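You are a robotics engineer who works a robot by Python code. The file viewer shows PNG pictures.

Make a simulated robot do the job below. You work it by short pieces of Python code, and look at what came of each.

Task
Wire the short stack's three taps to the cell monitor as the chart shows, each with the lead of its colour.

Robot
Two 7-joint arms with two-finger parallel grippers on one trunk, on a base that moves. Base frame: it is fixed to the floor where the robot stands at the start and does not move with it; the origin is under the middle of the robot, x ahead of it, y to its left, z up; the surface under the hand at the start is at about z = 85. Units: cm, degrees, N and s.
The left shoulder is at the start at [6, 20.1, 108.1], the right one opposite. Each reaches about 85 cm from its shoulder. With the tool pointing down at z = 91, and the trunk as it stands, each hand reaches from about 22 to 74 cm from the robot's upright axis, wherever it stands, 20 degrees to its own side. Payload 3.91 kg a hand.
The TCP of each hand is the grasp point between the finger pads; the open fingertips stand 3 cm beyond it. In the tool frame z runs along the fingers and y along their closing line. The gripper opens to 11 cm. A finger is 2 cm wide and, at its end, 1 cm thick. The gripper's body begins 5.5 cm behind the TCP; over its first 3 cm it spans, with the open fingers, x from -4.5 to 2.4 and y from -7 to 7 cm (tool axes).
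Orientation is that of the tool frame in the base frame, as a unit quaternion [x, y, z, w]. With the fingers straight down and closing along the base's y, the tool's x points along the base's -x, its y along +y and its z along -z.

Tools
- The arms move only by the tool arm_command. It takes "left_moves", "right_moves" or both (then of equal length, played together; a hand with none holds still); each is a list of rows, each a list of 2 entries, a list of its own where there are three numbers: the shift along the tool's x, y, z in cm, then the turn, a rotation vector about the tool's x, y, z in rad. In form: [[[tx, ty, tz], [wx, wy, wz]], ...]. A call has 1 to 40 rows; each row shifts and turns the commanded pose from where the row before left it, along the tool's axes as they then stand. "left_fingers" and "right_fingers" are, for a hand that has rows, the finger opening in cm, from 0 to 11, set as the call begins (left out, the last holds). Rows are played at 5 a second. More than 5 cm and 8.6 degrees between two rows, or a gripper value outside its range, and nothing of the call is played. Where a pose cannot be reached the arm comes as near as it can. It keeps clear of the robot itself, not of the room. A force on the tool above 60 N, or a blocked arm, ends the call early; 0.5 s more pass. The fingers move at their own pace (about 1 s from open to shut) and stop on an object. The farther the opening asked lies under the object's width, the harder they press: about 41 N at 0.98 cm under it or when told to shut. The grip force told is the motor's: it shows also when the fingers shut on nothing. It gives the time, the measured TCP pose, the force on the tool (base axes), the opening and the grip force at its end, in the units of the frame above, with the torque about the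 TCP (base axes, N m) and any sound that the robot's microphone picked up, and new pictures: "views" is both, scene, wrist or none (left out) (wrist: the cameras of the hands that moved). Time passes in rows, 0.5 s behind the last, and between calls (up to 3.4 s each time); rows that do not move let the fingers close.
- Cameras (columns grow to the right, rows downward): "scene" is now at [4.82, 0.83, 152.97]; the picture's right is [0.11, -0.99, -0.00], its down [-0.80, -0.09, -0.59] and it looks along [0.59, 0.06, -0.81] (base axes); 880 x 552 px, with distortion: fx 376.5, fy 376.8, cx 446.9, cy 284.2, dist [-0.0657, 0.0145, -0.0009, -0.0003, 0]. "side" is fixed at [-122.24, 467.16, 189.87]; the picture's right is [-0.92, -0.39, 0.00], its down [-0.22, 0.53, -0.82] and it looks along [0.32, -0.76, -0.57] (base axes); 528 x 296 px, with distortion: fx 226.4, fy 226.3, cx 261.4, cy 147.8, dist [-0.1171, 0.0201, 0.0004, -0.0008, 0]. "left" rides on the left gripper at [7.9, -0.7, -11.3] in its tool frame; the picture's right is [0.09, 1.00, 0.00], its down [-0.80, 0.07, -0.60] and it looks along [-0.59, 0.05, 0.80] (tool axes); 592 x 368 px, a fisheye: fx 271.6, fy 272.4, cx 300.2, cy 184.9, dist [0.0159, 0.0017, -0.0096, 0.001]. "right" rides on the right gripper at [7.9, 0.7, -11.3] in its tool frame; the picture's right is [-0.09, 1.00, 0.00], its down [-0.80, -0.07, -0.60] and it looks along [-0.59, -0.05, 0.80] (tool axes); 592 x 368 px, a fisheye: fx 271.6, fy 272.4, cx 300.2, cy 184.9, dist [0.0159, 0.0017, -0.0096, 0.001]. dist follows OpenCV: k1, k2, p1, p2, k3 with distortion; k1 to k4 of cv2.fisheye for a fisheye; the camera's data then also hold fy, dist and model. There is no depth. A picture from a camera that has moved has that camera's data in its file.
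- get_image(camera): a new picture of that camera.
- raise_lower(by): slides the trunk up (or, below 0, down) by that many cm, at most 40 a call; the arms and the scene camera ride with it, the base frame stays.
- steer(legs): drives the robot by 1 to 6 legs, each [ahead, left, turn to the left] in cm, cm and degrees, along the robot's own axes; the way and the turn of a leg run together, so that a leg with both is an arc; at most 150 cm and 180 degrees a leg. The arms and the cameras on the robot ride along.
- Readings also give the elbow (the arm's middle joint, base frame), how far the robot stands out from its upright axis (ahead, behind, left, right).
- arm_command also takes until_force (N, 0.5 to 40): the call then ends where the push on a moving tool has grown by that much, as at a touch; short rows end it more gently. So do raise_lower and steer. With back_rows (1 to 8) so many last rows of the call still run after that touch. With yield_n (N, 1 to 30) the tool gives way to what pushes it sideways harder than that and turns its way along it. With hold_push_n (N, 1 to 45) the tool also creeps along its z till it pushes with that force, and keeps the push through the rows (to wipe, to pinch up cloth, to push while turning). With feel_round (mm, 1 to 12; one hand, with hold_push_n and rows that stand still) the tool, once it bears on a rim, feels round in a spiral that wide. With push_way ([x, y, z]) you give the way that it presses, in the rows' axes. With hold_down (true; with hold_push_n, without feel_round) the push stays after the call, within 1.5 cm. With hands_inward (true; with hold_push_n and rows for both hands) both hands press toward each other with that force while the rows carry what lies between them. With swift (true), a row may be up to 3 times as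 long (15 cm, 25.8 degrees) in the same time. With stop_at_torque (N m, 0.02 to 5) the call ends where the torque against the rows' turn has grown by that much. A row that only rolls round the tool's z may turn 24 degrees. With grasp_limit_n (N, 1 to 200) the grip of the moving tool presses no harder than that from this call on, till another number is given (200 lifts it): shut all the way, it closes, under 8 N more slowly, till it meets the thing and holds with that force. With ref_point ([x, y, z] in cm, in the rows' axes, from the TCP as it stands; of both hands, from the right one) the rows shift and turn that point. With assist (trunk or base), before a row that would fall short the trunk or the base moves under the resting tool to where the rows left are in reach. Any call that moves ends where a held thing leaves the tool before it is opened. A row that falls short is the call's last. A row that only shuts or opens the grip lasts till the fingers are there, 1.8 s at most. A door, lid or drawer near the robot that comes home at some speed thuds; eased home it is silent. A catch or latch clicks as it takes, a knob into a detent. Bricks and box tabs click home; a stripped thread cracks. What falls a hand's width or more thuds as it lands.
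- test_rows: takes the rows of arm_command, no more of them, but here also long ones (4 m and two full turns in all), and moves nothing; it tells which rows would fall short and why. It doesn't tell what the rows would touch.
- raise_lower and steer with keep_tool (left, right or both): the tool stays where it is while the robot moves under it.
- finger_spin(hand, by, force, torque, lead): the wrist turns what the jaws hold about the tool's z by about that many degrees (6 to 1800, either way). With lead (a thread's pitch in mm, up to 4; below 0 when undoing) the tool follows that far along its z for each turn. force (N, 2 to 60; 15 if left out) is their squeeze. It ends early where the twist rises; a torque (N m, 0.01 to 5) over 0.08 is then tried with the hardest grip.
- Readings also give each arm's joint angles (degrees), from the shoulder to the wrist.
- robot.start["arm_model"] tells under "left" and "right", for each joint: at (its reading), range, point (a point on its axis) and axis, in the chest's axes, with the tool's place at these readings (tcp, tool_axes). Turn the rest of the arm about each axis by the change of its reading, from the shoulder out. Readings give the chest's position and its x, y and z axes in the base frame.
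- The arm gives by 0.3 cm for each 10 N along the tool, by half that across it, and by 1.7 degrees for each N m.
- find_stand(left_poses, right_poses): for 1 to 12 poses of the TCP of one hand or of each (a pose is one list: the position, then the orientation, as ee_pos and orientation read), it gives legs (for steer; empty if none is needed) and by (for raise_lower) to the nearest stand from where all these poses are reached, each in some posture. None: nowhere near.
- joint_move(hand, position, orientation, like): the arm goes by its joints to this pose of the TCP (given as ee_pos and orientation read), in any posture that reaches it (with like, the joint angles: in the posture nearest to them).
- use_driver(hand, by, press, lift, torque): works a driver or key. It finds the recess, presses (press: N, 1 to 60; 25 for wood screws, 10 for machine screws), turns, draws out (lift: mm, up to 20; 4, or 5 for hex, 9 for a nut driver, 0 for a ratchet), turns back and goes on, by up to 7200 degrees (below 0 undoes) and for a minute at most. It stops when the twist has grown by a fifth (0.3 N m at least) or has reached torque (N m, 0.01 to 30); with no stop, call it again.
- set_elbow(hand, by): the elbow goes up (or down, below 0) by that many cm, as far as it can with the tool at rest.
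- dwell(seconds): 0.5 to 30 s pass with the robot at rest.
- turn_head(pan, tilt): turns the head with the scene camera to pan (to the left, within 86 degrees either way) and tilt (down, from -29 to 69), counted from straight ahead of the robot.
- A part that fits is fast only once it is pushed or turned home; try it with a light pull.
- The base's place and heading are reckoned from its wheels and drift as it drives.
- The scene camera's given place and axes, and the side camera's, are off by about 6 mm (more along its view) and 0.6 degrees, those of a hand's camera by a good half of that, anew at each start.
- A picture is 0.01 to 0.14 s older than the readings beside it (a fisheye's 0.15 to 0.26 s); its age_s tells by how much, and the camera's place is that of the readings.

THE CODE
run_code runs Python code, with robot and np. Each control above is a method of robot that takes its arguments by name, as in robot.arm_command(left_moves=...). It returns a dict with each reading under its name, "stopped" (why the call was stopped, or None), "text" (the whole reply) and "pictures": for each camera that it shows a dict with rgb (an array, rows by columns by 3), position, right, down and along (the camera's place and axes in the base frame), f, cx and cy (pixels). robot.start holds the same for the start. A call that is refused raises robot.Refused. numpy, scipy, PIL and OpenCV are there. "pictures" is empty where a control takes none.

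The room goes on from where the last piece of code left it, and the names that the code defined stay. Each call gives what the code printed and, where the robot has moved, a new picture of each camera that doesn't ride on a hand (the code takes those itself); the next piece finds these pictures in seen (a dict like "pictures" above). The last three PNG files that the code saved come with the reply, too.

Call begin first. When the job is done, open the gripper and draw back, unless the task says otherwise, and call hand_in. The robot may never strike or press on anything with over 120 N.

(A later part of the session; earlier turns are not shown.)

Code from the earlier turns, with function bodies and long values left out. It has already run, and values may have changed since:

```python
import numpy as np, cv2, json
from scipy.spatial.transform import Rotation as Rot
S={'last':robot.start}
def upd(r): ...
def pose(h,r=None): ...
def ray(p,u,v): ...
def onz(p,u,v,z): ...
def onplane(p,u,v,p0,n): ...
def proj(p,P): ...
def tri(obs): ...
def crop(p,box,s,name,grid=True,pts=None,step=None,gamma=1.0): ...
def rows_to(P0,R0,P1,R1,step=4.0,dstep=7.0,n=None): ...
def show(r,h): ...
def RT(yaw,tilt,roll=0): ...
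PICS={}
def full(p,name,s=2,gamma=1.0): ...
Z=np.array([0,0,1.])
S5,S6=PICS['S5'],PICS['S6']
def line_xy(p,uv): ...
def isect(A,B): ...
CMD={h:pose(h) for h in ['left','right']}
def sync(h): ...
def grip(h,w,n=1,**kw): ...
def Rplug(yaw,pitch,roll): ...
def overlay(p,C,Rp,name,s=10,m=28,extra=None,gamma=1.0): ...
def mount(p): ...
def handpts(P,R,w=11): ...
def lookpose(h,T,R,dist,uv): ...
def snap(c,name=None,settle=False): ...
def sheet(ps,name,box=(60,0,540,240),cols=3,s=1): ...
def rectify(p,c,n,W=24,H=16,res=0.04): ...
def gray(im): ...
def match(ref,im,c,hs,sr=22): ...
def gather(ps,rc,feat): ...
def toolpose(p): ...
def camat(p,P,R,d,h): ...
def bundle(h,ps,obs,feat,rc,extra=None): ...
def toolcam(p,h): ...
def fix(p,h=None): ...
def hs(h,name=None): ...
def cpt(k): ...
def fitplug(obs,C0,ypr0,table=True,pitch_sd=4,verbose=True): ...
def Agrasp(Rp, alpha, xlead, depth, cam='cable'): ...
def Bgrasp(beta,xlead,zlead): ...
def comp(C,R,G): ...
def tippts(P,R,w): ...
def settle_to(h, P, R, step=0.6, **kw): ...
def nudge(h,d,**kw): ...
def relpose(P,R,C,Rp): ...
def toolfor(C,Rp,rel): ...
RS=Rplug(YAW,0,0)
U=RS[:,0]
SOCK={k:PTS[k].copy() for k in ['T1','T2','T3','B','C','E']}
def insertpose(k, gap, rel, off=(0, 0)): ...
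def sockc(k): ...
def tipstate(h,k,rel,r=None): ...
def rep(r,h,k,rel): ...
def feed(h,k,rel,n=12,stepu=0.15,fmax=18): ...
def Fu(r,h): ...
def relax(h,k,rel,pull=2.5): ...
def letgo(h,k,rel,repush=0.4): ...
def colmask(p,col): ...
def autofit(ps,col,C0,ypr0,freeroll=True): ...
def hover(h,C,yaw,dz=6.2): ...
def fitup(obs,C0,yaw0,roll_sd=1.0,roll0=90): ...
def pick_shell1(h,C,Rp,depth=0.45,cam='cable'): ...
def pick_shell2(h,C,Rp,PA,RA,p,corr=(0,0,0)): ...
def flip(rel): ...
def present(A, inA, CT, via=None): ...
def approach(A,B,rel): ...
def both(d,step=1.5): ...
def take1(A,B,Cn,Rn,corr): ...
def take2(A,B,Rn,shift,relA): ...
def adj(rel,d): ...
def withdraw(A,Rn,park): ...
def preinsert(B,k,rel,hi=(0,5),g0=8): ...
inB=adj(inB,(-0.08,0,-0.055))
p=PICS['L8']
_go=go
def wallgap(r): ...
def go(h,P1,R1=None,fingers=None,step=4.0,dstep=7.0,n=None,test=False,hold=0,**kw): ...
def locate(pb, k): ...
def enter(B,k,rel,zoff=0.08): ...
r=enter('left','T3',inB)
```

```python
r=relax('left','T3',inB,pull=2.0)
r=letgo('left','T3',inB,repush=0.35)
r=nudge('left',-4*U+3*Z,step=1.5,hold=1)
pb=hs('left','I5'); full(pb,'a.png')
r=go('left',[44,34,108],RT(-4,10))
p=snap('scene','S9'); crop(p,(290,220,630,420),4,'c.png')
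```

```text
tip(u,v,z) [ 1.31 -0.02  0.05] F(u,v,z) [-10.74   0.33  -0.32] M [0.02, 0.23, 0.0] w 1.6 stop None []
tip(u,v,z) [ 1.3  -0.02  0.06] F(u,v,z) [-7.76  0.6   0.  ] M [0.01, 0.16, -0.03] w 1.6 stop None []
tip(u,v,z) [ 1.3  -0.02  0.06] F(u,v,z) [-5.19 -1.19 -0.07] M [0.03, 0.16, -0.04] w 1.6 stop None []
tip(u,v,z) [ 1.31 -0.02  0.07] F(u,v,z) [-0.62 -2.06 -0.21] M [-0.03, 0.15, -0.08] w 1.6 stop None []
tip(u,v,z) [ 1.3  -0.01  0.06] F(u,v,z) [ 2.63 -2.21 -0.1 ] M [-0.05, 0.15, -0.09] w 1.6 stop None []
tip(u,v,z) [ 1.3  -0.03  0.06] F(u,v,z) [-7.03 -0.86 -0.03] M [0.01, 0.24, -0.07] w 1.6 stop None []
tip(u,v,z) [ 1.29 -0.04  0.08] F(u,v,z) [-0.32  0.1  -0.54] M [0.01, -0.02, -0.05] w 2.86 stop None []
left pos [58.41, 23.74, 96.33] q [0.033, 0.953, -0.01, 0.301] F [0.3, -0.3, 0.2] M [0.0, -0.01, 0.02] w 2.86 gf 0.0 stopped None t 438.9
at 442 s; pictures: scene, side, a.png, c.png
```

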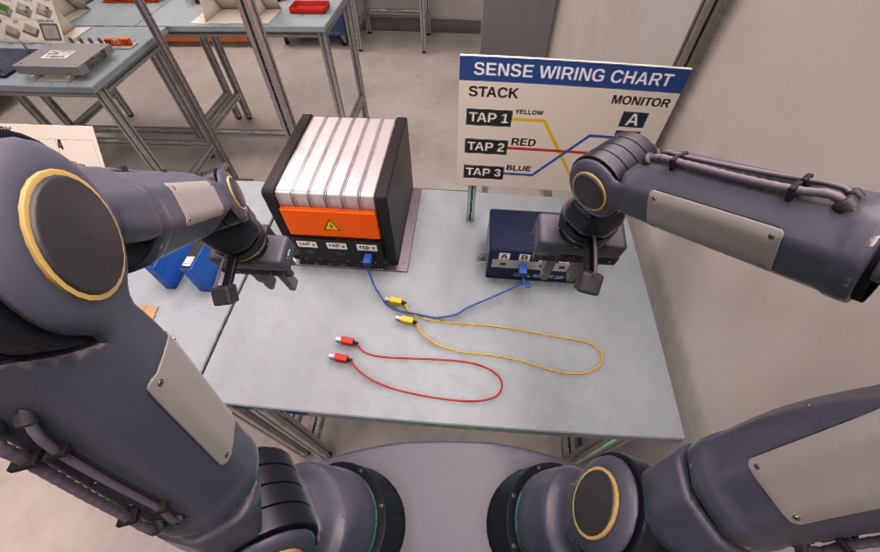

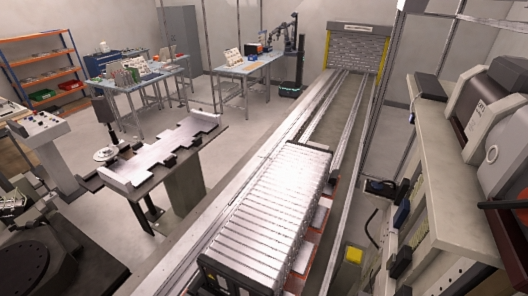

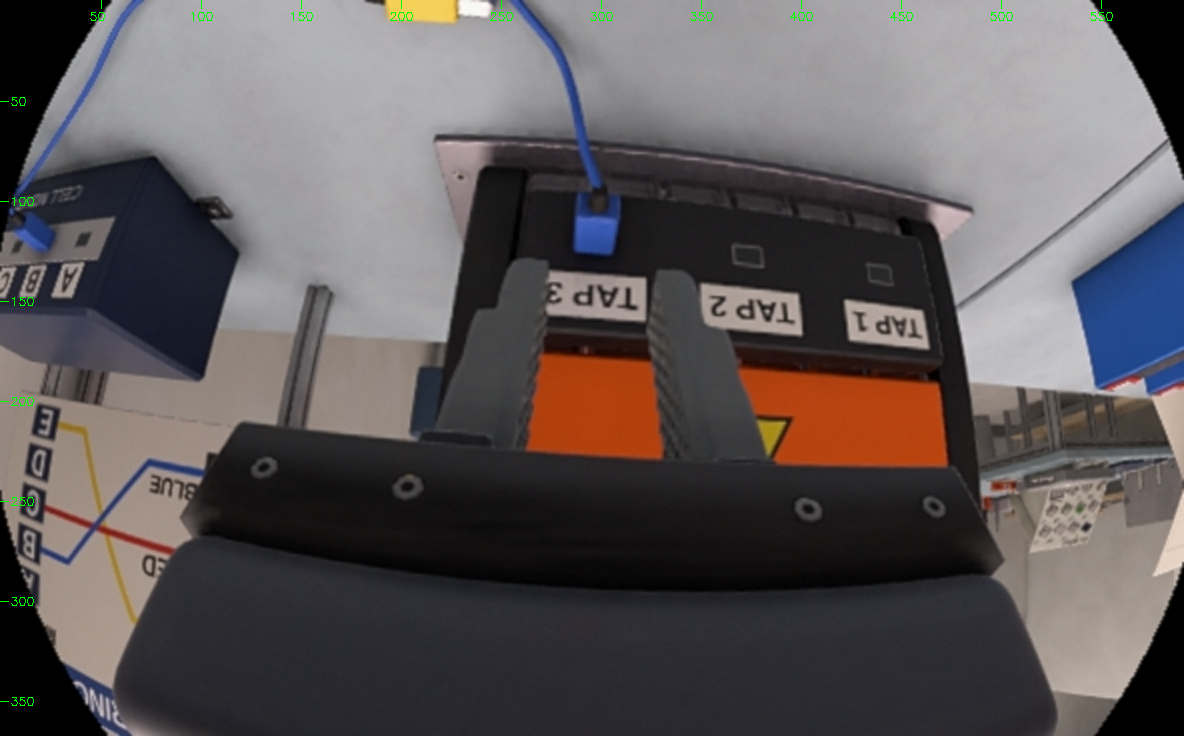

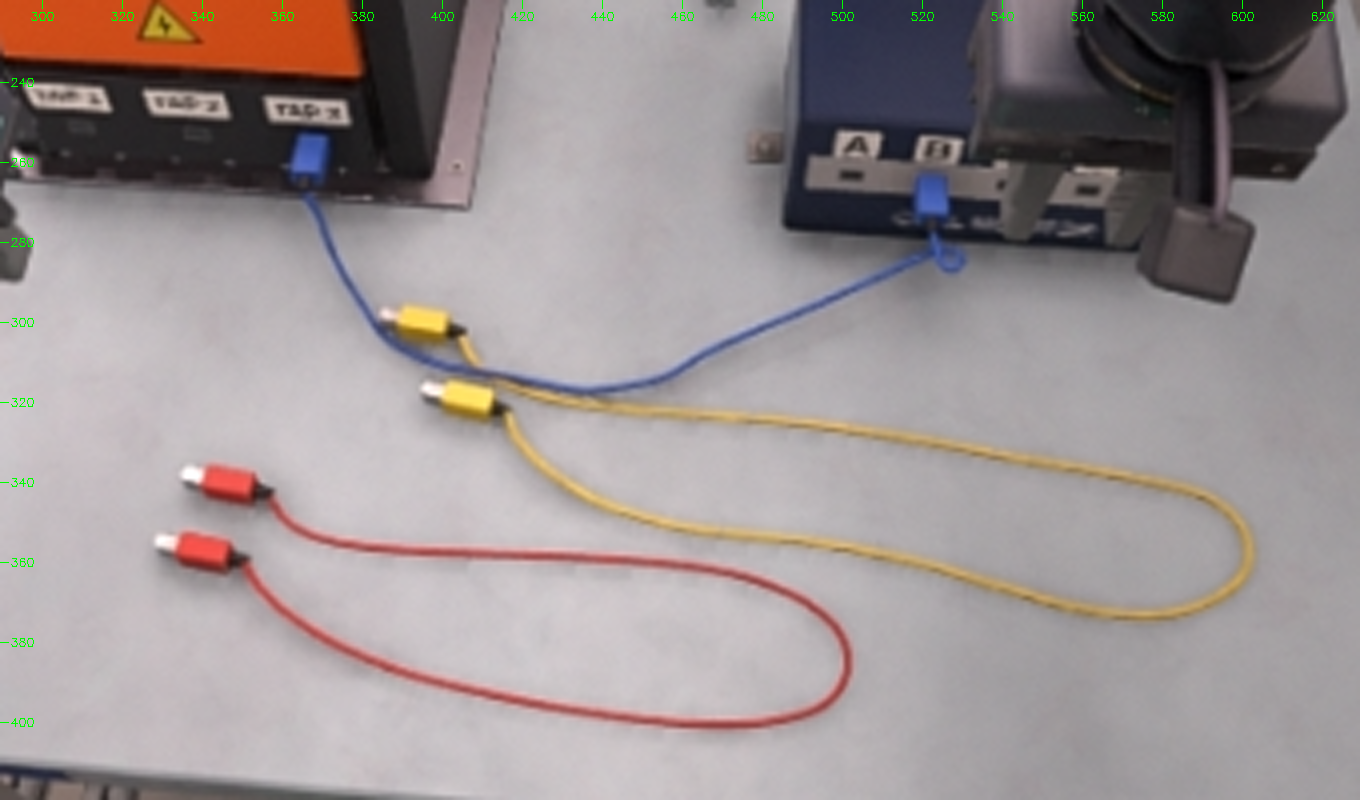

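```python
p=PICS['S9']
for uv in [(470,323),(500,326),(395,300),(407,319),(347,340),(340,357)]: print(uv,onz(p,*uv,85.3))
sync('right')
r=go('right',[46,-5,106],RT(40,0),fingers=2.6)
r=go('right',[47.5,-3,94],RT(86,0),hold=1,step=2.5); show(r,'right'); print(r['right_elbow'],wallgap(r))
p=hs('right','Y0'); full(p,'a.png')
```

```text
(470, 323) [48.23  0.01 85.3 ]
(500, 326) [47.49 -6.63 85.3 ]
(395, 300) [54.21 17.24 85.3 ]
(407, 319) [49.18 14.13 85.3 ]
(347, 340) [43.85 26.88 85.3 ]
(340, 357) [39.85 27.77 85.3 ]
right pos [47.35, -2.88, 93.78] q [-0.681, 0.732, 0.0, -0.004] F [-0.3, 0.5, 0.4] M [-0.01, -0.03, 0.02] w 2.59 gf 0.0 stopped None t 448.9
[35.71, -26.83, 131.05] 11.850000000000001
at 449 s; pictures: scene, side, a.png
```

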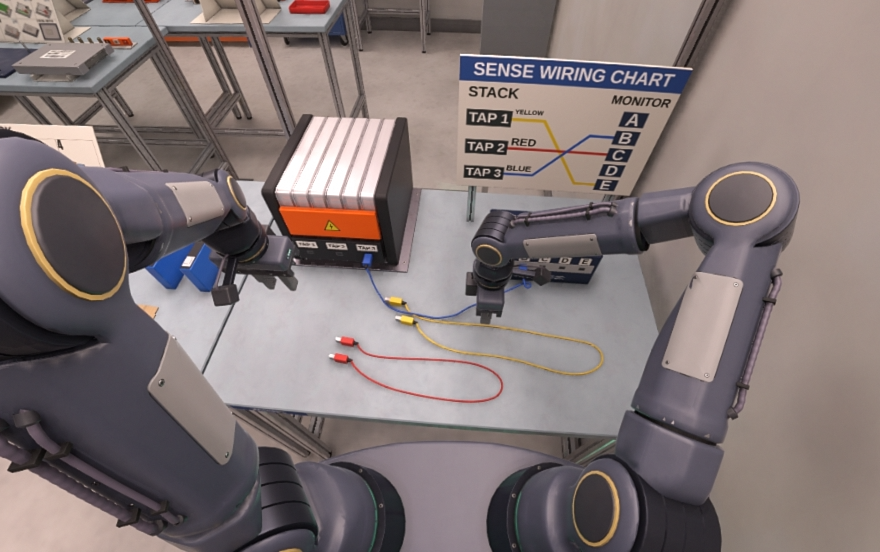

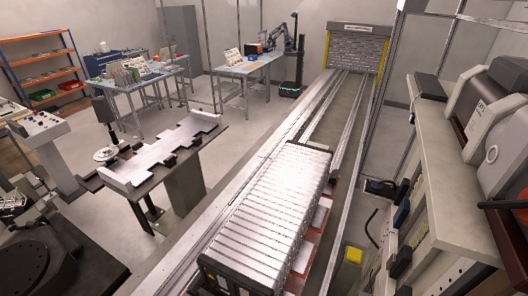

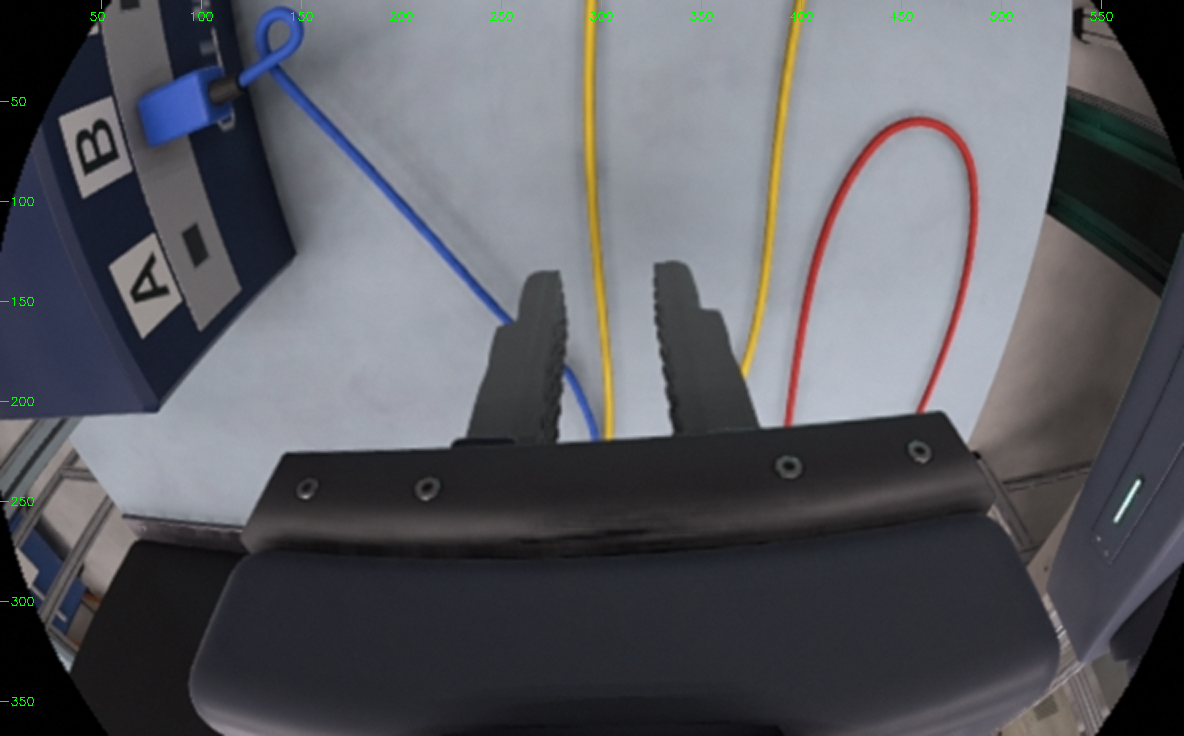

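```python
a=onz(p,294.5,85,85.2); print(a,onz(p,297,120,85.2))
r=go('right',[a[0],a[1],89.5],RT(86,0),step=1.2,until_force=5)
r=settle_to('right',[a[0],a[1],87.7],RT(86,0),step=0.15,until_force=2.5); show(r,'right')
r=nudge('right',[0,0,0.06])
r=grip('right',0,grasp_limit_n=12); r=grip('right',0,n=2); show(r,'right')
r=nudge('right',[0,0,0.7],step=0.4,hold=1)
p=hs('right'); crop(p,(200,60,400,220),4,'a.png')
ims=[]
for tgt in [[46.5,-9,88.9],[46,-15,88.9],[46.5,-22,88.9]]:
    r=go('right',tgt,step=1.0,until_force=4,hold=1); show(r,'right'); print(wallgap(r))
    ims.append(snap('scene'))
    if r['stopped']: break
sheet(ims,'b.png',box=(340,240,620,410),cols=2,s=2.5)
```

```text
[47.57 -5.16 85.2 ] [47.86 -2.31 85.2 ]
right pos [47.61, -5.22, 88.01] q [-0.685, 0.729, -0.003, 0.0] F [-0.2, -0.6, 0.6] M [0.0, 0.0, -0.01] w 2.59 gf 0.0 stopped stopped in row 12 (right hand): the force on the tool changed by as much as was asked; the commanded pose now lies on the row's line, as far along as the tool got t 455.2
right pos [47.78, -5.29, 88.07] q [-0.685, 0.729, -0.001, 0.005] F [1.5, -0.8, 1.9] M [-0.01, 0.03, 0.02] w 0.35 gf 14.0 stopped None t 458.1
right pos [46.39, -8.9, 88.84] q [-0.685, 0.729, -0.002, 0.005] F [-0.1, 1.0, 0.3] M [-0.03, 0.01, -0.01] w 0.35 gf 13.4 stopped None t 461.3
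8.449999999999996
wall gap 6.5 -> 15.4 [33.76, -31.27, 130.42] [33.28, -24.1, 135.76]
right pos [45.91, -14.86, 88.89] q [-0.684, 0.729, 0.0, 0.005] F [-0.9, -0.5, -0.7] M [0.01, 0.0, 0.0] w 0.35 gf 13.7 stopped None t 465.7
13.25
right pos [46.42, -22.04, 88.99] q [-0.684, 0.729, 0.0, 0.005] F [0.3, -0.5, -0.7] M [0.02, 0.0, 0.0] w 0.35 gf 14.4 stopped None t 469.6
8.649999999999999
at 470 s; pictures: scene, side, a.png, b.png
```

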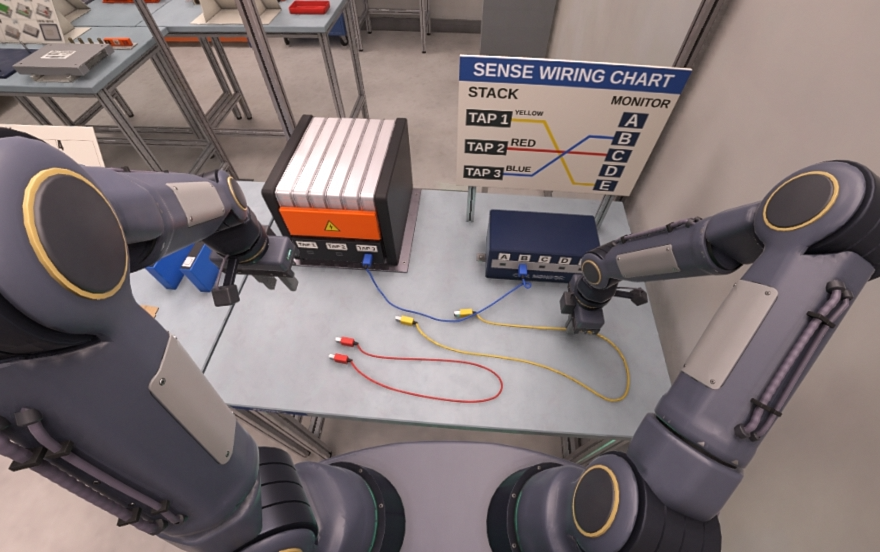

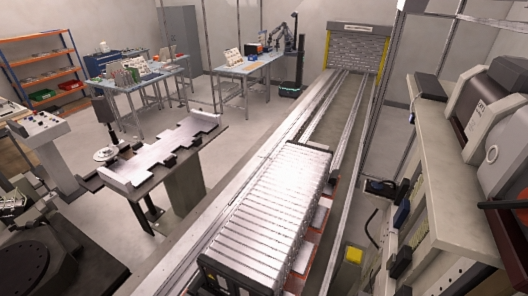

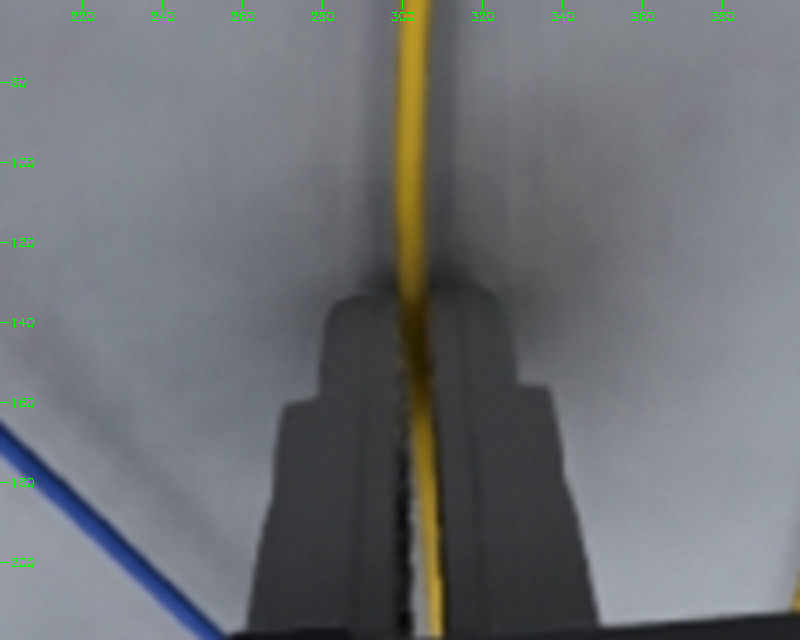

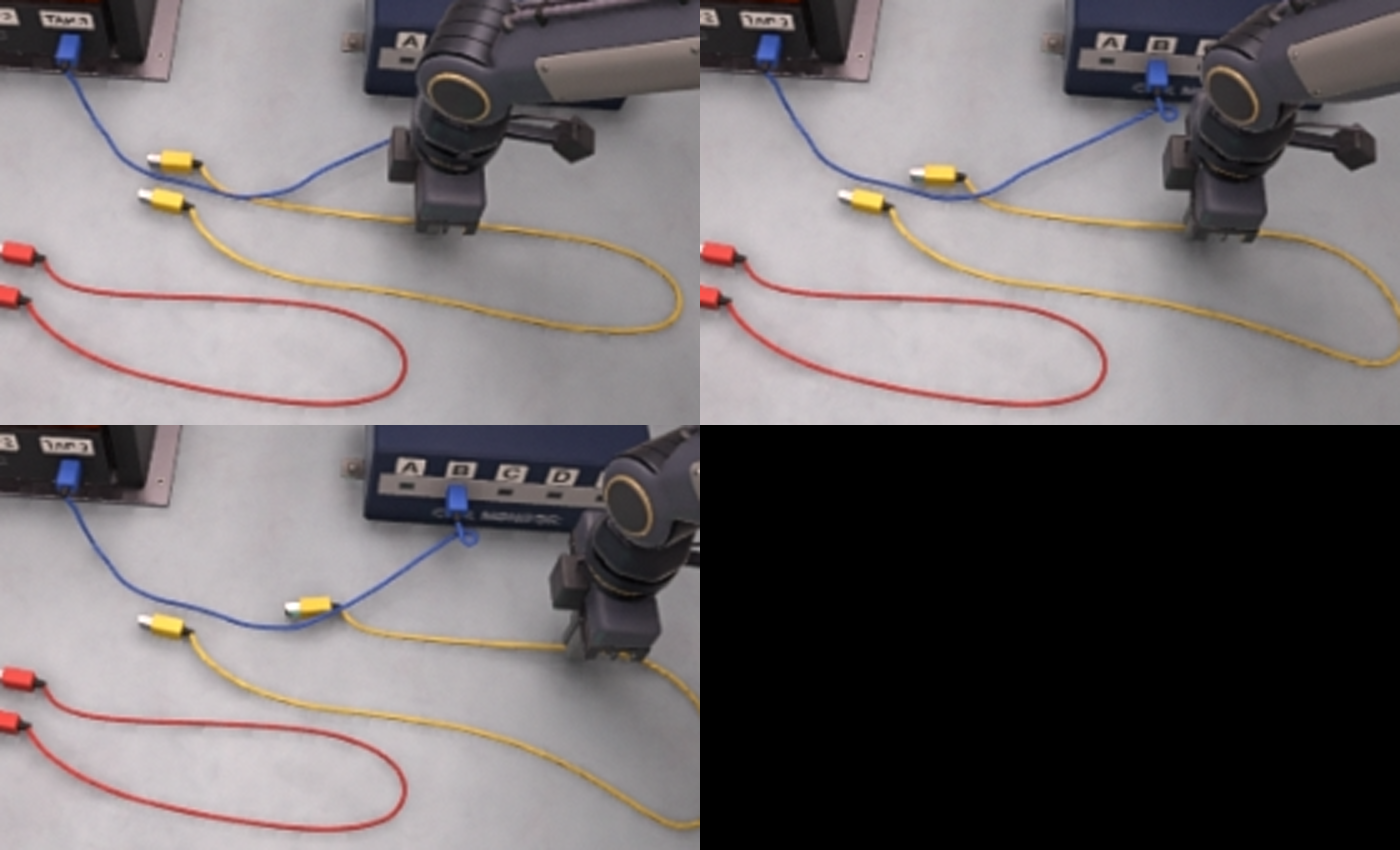

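```python
ims=[]
for tgt in [[46,-25.5,91],[45,-27,97]]:
    r=go('right',tgt,RT(70,0),step=1.0,until_force=4,hold=1); show(r,'right'); print(wallgap(r))
    ims.append(snap('scene'))
    if r['stopped']: break
sheet(ims,'b.png',box=(380,240,680,440),cols=2,s=2.5)
```

```text
right pos [45.93, -25.39, 90.88] q [-0.571, 0.821, 0.002, 0.002] F [0.5, 0.2, 0.0] M [0.02, 0.03, 0.0] w 0.35 gf 14.7 stopped None t 472.2
8.049999999999997
right pos [45.01, -26.97, 96.95] q [-0.572, 0.82, 0.002, 0.002] F [0.2, -0.2, 0.3] M [-0.03, -0.06, 0.02] w 0.35 gf 14.1 stopped None t 475.7
7.949999999999996
at 476 s; pictures: scene, side, b.png
```

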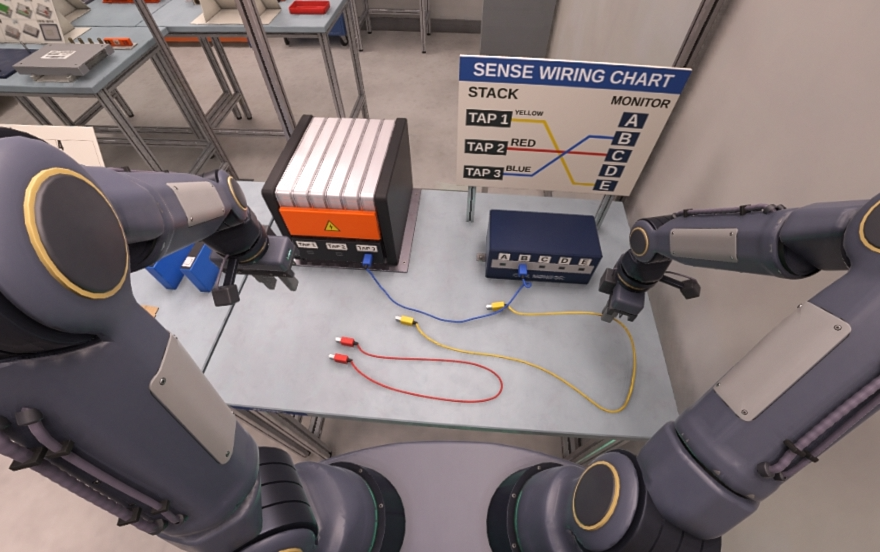

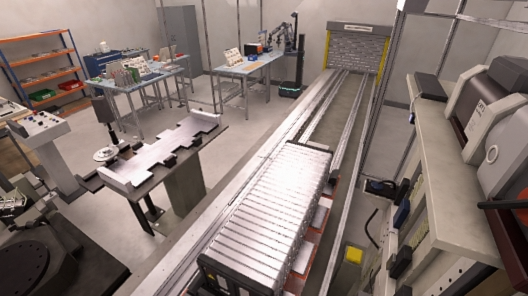

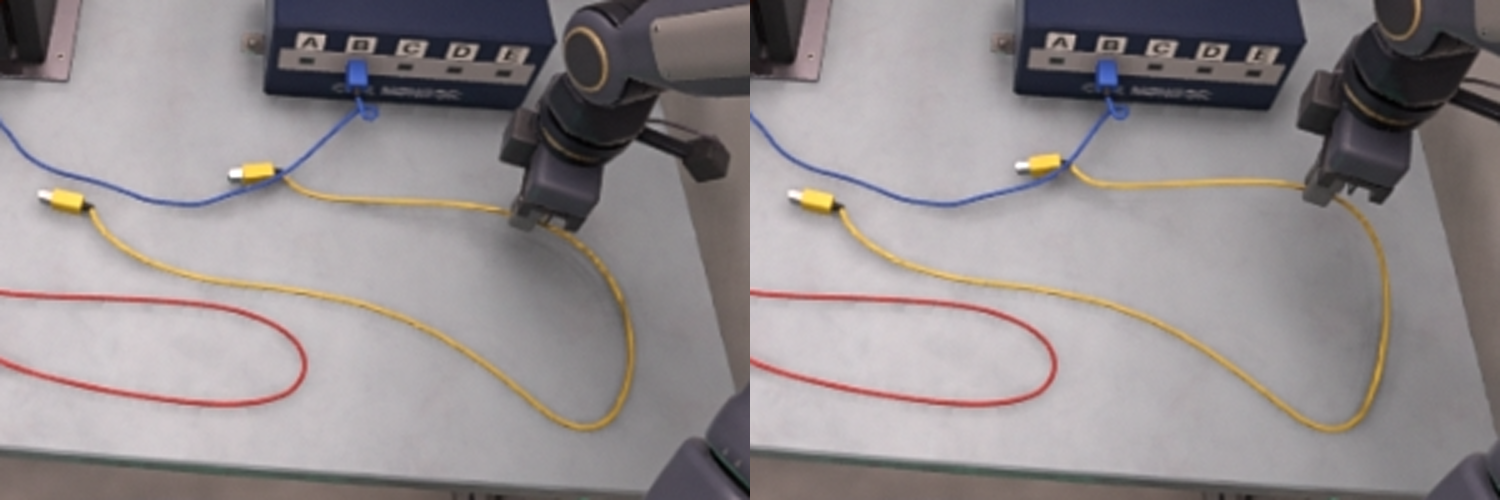

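```python
r=go('right',[48,-28,91],RT(66,0),step=1.0,until_force=4)
r=go('right',[49,-28.5,88.5],RT(66,0),step=0.8,until_force=4); print(wallgap(r))
r=grip('right',2.6,n=3)
r=nudge('right',[0,0,4],step=1.2)
r=go('right',[49,-15,95],RT(86,0),step=2,hold=1); print(wallgap(r))
p=hs('right','Y1'); full(p,'a.png')
```

```text
6.949999999999996
12.25
at 488 s; pictures: scene, side, a.png
```

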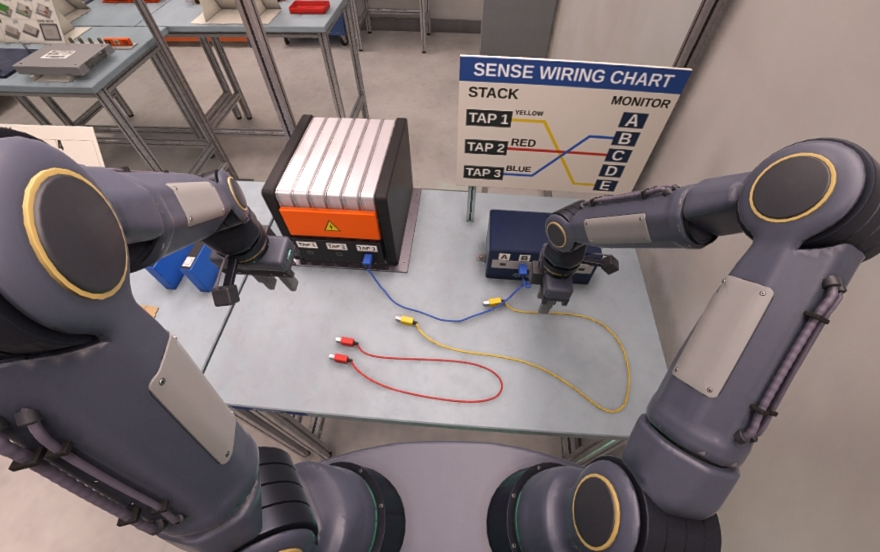

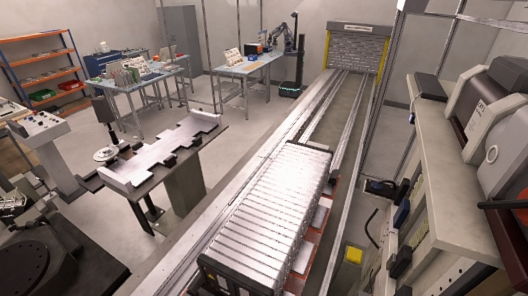

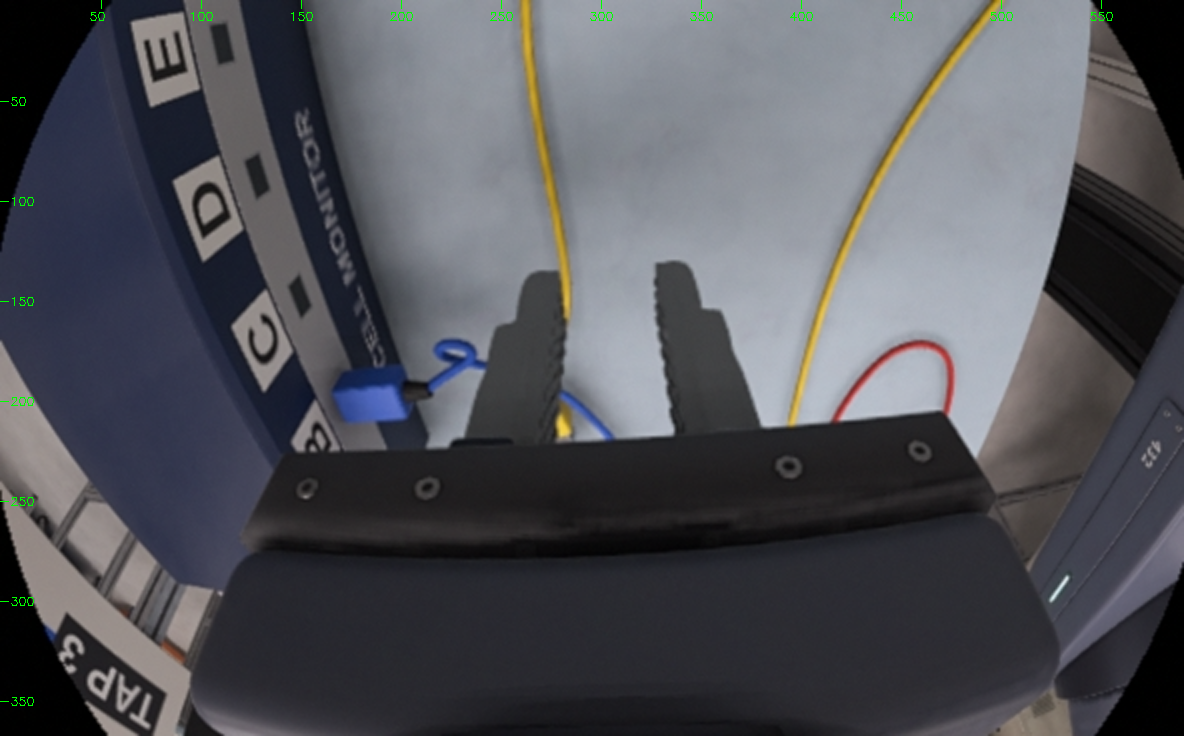

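```python
a=onz(p,274,95,85.2); b=onz(p,278.5,118,85.2); print(a,b)
r=go('right',[a[0],a[1],89.5],RT(88,0),step=1.2,until_force=5)
r=settle_to('right',[a[0],a[1],87.7],RT(88,0),step=0.15,until_force=2.5); show(r,'right')
r=nudge('right',[0,0,0.1])
r=grip('right',0,grasp_limit_n=12); r=grip('right',0,n=2); show(r,'right')
r=nudge('right',[0,0,0.4],step=0.4,hold=1)
ims=[]
for tgt,yw in [([a[0]-0.5,-22,88.5],80),([a[0]-2.5,-27.5,88.5],65)]:
    r=go('right',tgt,RT(yw,0),step=1.0,until_force=4,hold=1); show(r,'right'); print(wallgap(r))
    ims.append(snap('scene'))
    if r['stopped']: break
sheet(ims,'b.png',box=(380,240,680,440),cols=2,s=2.5)
```

```text
[ 51.19 -16.38  85.2 ] [ 51.23 -14.33  85.2 ]
right pos [51.01, -16.43, 88.06] q [-0.697, 0.717, -0.002, 0.001] F [0.3, 0.8, -1.3] M [-0.02, -0.01, 0.0] w 2.65 gf 0.1 stopped stopped in row 13 (right hand): the force on the tool changed by as much as was asked; the commanded pose now lies on the row's line, as far along as the tool got t 494.8
right pos [51.06, -16.46, 88.1] q [-0.697, 0.717, -0.002, 0.001] F [0.2, 0.2, 0.8] M [0.03, 0.02, 0.0] w 0.36 gf 13.4 stopped None t 498.2
right pos [50.82, -22.04, 88.44] q [-0.641, 0.768, 0.001, 0.001] F [-0.2, 0.4, 0.1] M [0.01, 0.03, -0.03] w 0.36 gf 13.4 stopped None t 502.3
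9.549999999999997
right pos [48.79, -27.62, 88.48] q [-0.539, 0.842, 0.002, 0.0] F [-0.6, -0.5, -0.6] M [-0.03, -0.02, 0.03] w 0.36 gf 13.5 stopped None t 505.5
7.649999999999999
at 506 s; pictures: scene, side, b.png
```

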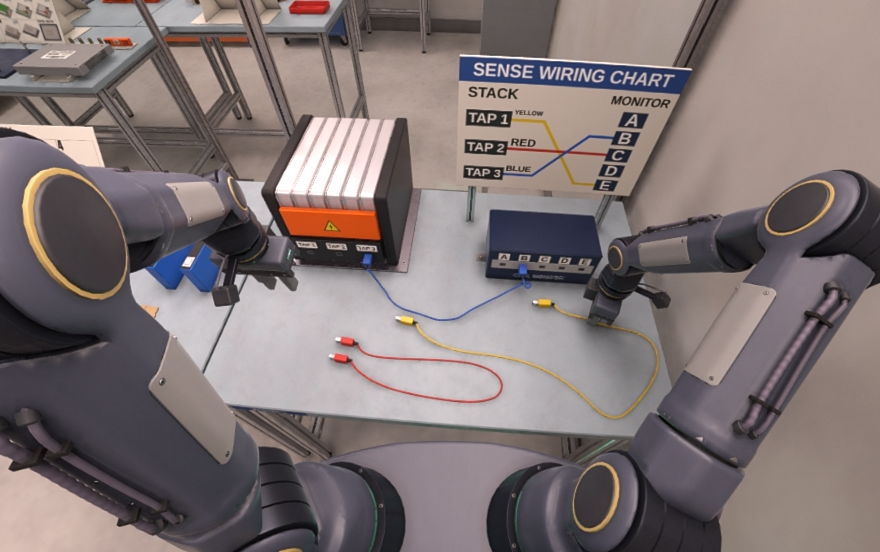

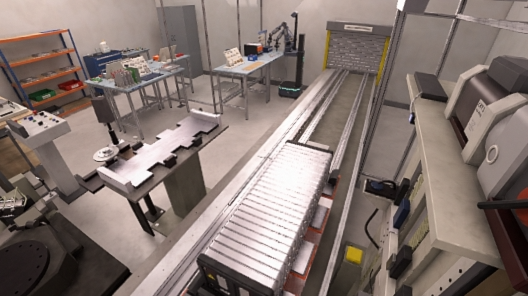

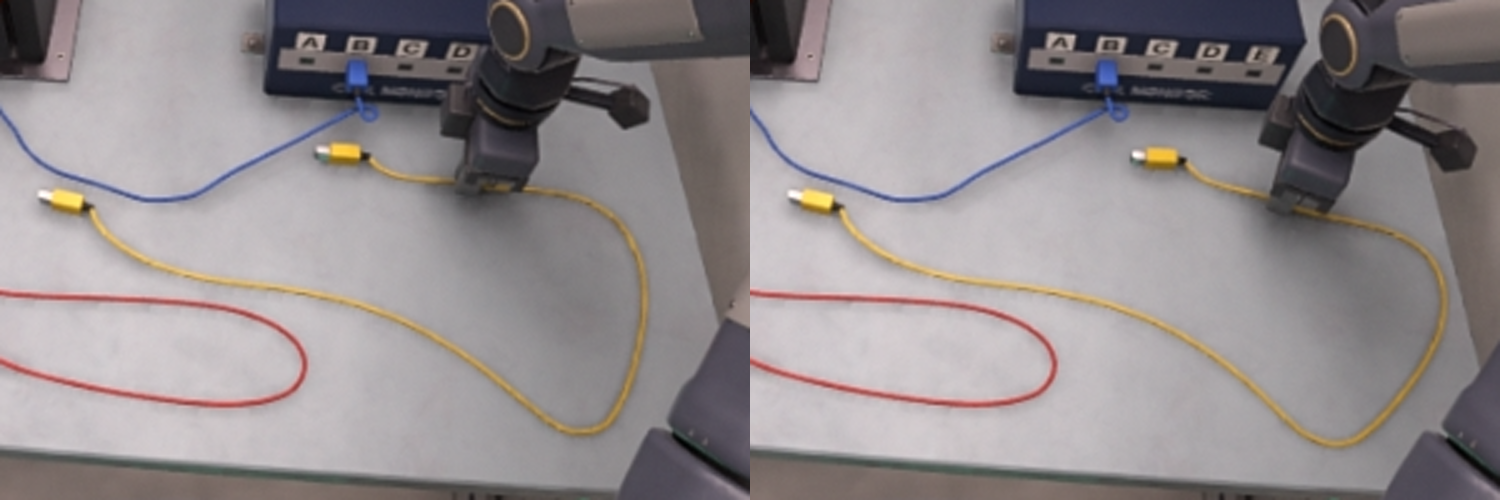

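```python
r=go('right',[45,-26.5,92],RT(65,0),step=1.0,until_force=4)
r=go('right',[39,-24,92],RT(50,0),step=1.0,until_force=4)
r=go('right',[39,-24,88.6],RT(50,0),step=0.8,until_force=4); print(wallgap(r))
r=grip('right',2.6,n=3)
r=nudge('right',[0,0,4],step=1.2)
r=go('right',[42,-10,104],RT(60,0),step=2.5,hold=1); print(wallgap(r))
p=snap('scene','S10'); crop(p,(380,240,680,440),4,'b.png')
```

```text
11.350000000000001
15.049999999999997
at 519 s; pictures: scene, side, b.png
```

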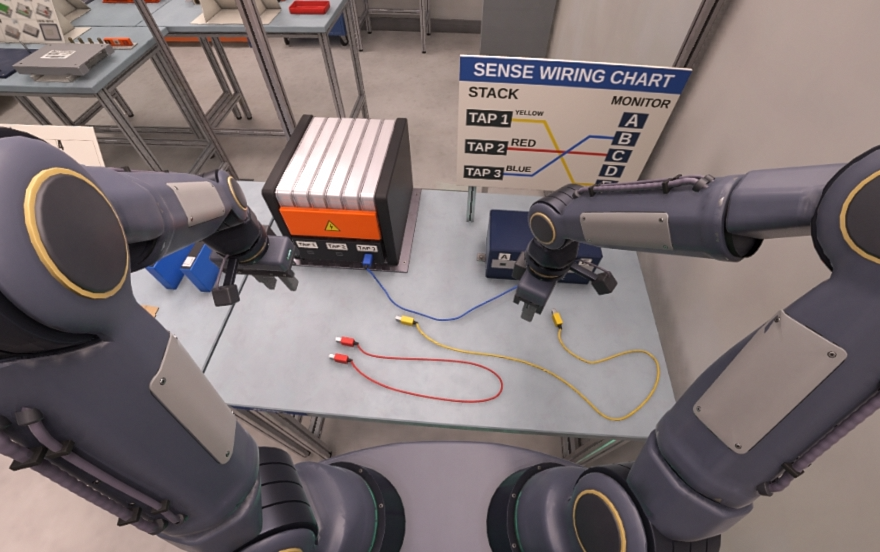

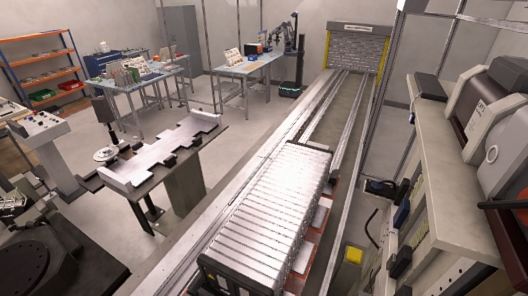

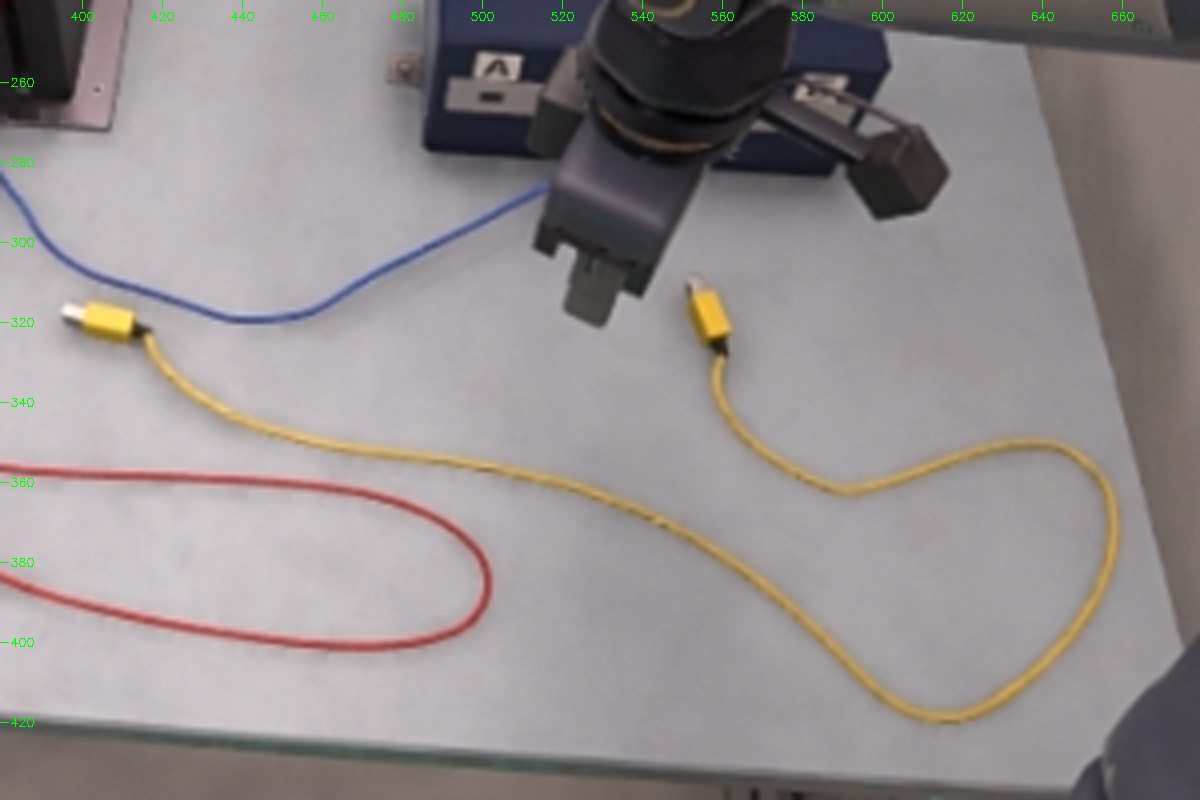

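```python
sync('left'); go('left',[42,38,110],RT(-4,10))
P,R=hover('right',[49.2,14.3,85.8],85); sync('right')
print(go('right',P,R,test=True)['text'])
r=go('right',P+7*Z,R,fingers=4); r=go('right',P,R,step=1.5,hold=1,until_force=5); show(r,'right'); print(r['right_elbow'],r['right_joint angles'])
p=hs('right','Y2'); crop(p,(255,60,355,180),9,'a.png')
```

```text
every row is in reach
right pos [49.24, 15.69, 91.94] q [-0.673, 0.739, -0.017, -0.018] F [0.0, 0.9, -0.7] M [-0.01, -0.03, 0.04] w 4.07 gf 0.0 stopped None t 529.8
[36.68, -5.69, 130.7] [-27.8, 69.2, 12.9, 75.5, -37.9, 56.4, -23.4]
at 530 s; pictures: scene, side, a.png
```

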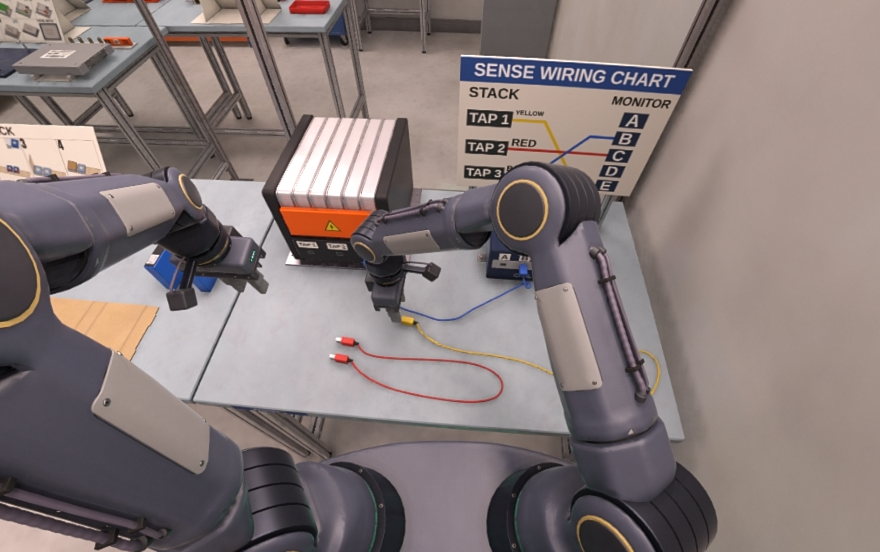

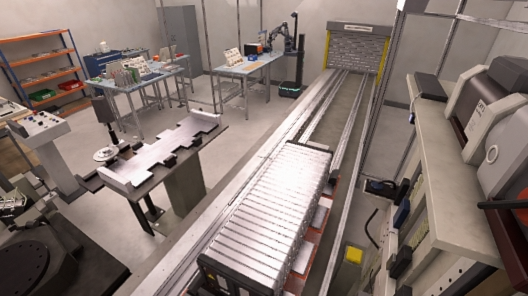

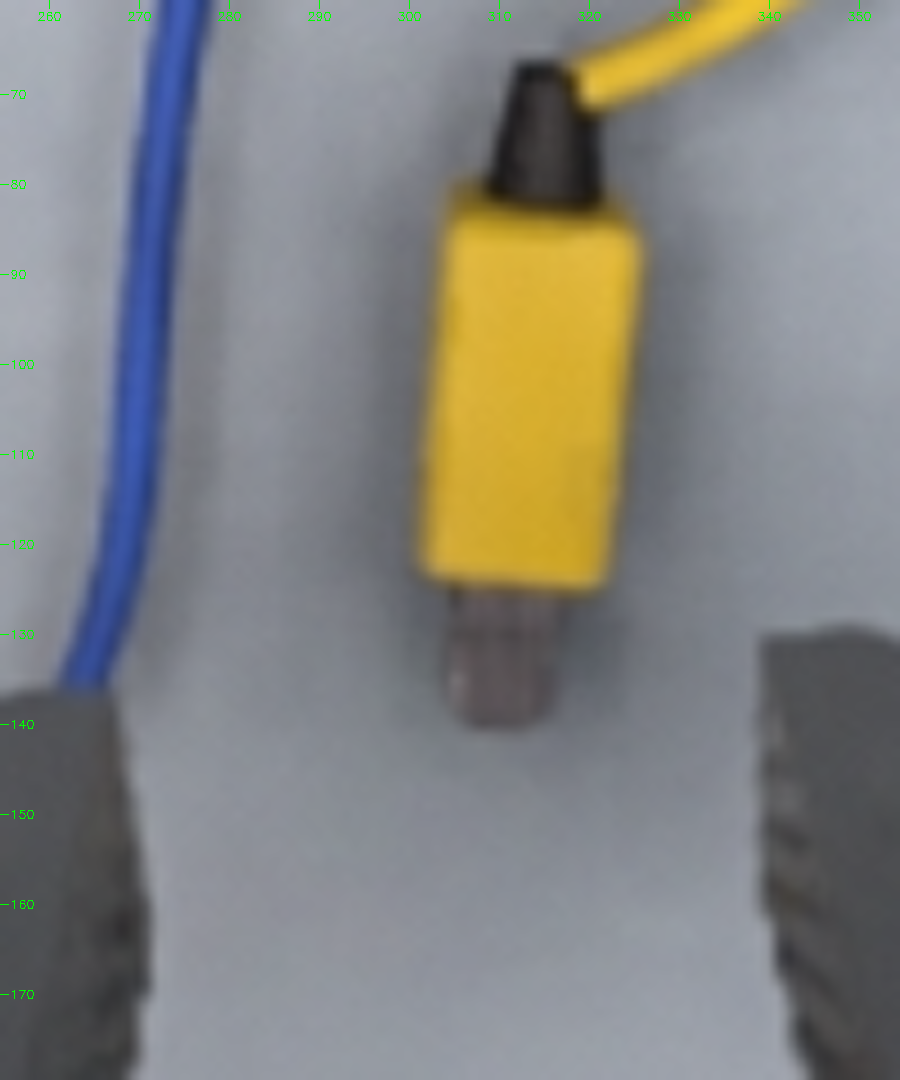

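```python
def top4(p,fr,fl,rr,rl,sr,sl): return [(p,'b+++',fr),(p,'b++-',fl),(p,'b-++',rr),(p,'b-+-',rl),(p,'s+++',sr),(p,'s++-',sl)]
C,Rp,yr=fitup(top4(p,(301.2,123.7),(321.8,125.5),(304,83.5),(326,85),(304.2,139),(315.7,140)),[49,14],80)
PA,RA,p=pick_shell1('right',C,Rp)
```

```text
fit [48.32 13.85 85.8 ] [76.04 90.06] rms 0.29
low 85.25
right pos [48.96, 16.6, 88.2] q [-0.617, 0.786, -0.015, -0.02] F [-1.0, 0.6, -0.1] M [0.01, -0.02, 0.01] w 1.94 gf 0.0 stopped None t 534.1
err [ 0.13 -0.07 -0.03]
at 535 s; pictures: scene, side, a.png
```

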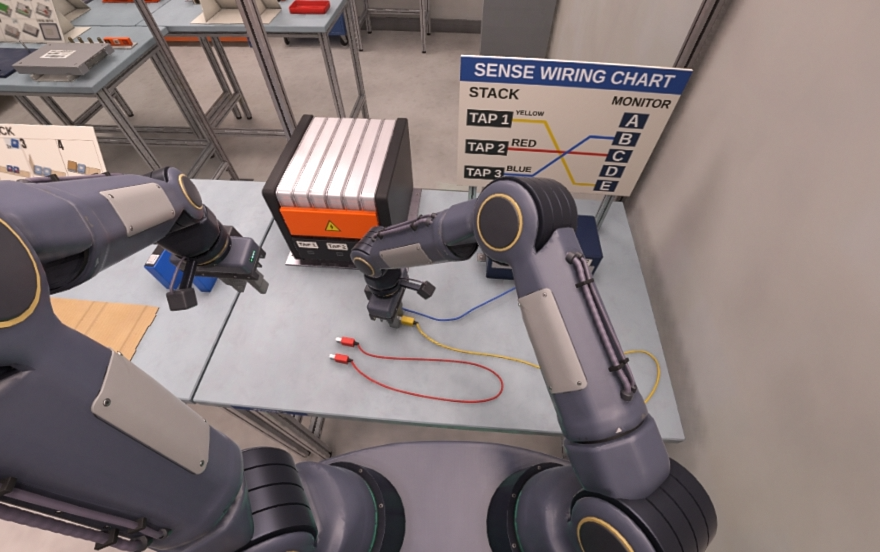

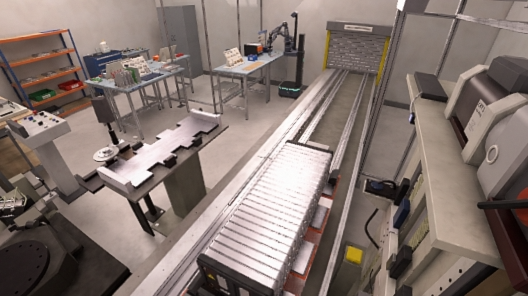

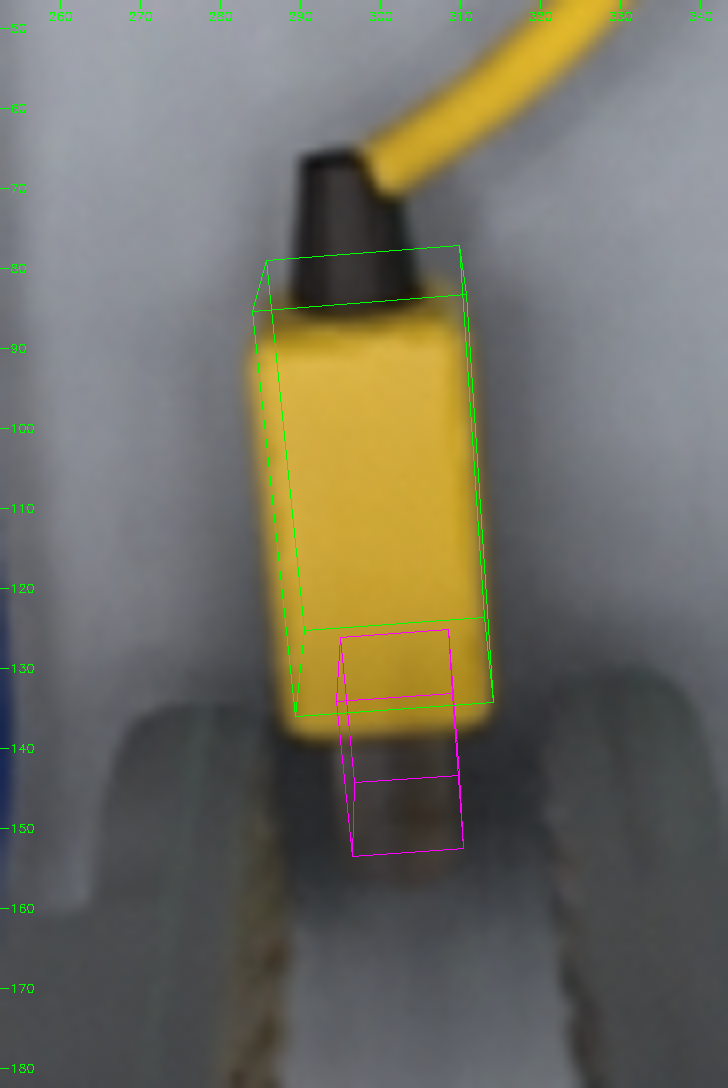

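```python
inA,p=pick_shell2('right',C,Rp,PA,RA,p,corr=(0.24,0,0))
assert 0.55<S['last']['right_grip_width']<0.9
sync('right')
relA=present('right',inA,[47,12,108],via=pose('right')[0]+[-1,0,8]); print(wallgap(S['last']))
Cn,Rn,pa,pb=approach('right','left',relA)
```

```text
right pos [49.03, 16.65, 88.46] q [-0.618, 0.786, -0.016, -0.023] F [-0.2, 0.6, 1.8] M [0.01, 0.01, 0.01] w 0.66 gf 32.8 stopped None t 537.3
right pos [49.06, 16.7, 91.31] q [-0.618, 0.786, -0.016, -0.022] F [0.1, 0.0, -0.9] M [-0.04, 0.0, 0.03] w 0.66 gf 31.9 stopped None t 539.0
every row is in reach
right pos [49.44, 9.79, 109.8] q [0.026, 0.923, 0.385, -0.009] F [0.1, -0.5, 0.5] M [0.02, 0.01, 0.02] w 0.66 gf 32.0 stopped None t 549.0
[0.4, 38.7, 25.4, 97.4, 13.1, 38.5, 12.4] [29.98, -24.27, 139.66]
14.549999999999997
every row is in reach
left pos [44.15, 15.62, 111.71] q [-0.082, 0.885, -0.375, 0.262] F [0.2, 0.2, 0.1] M [0.0, -0.02, 0.04] w 3.35 gf 0.0 stopped None t 554.3
[-53.3, 13.3, -57.9, 132.3, 84.4, 34.4, -68.2] [13.05, 30.73, 147.48]
at 555 s; pictures: scene, side, b.png, a.png, c.png
```

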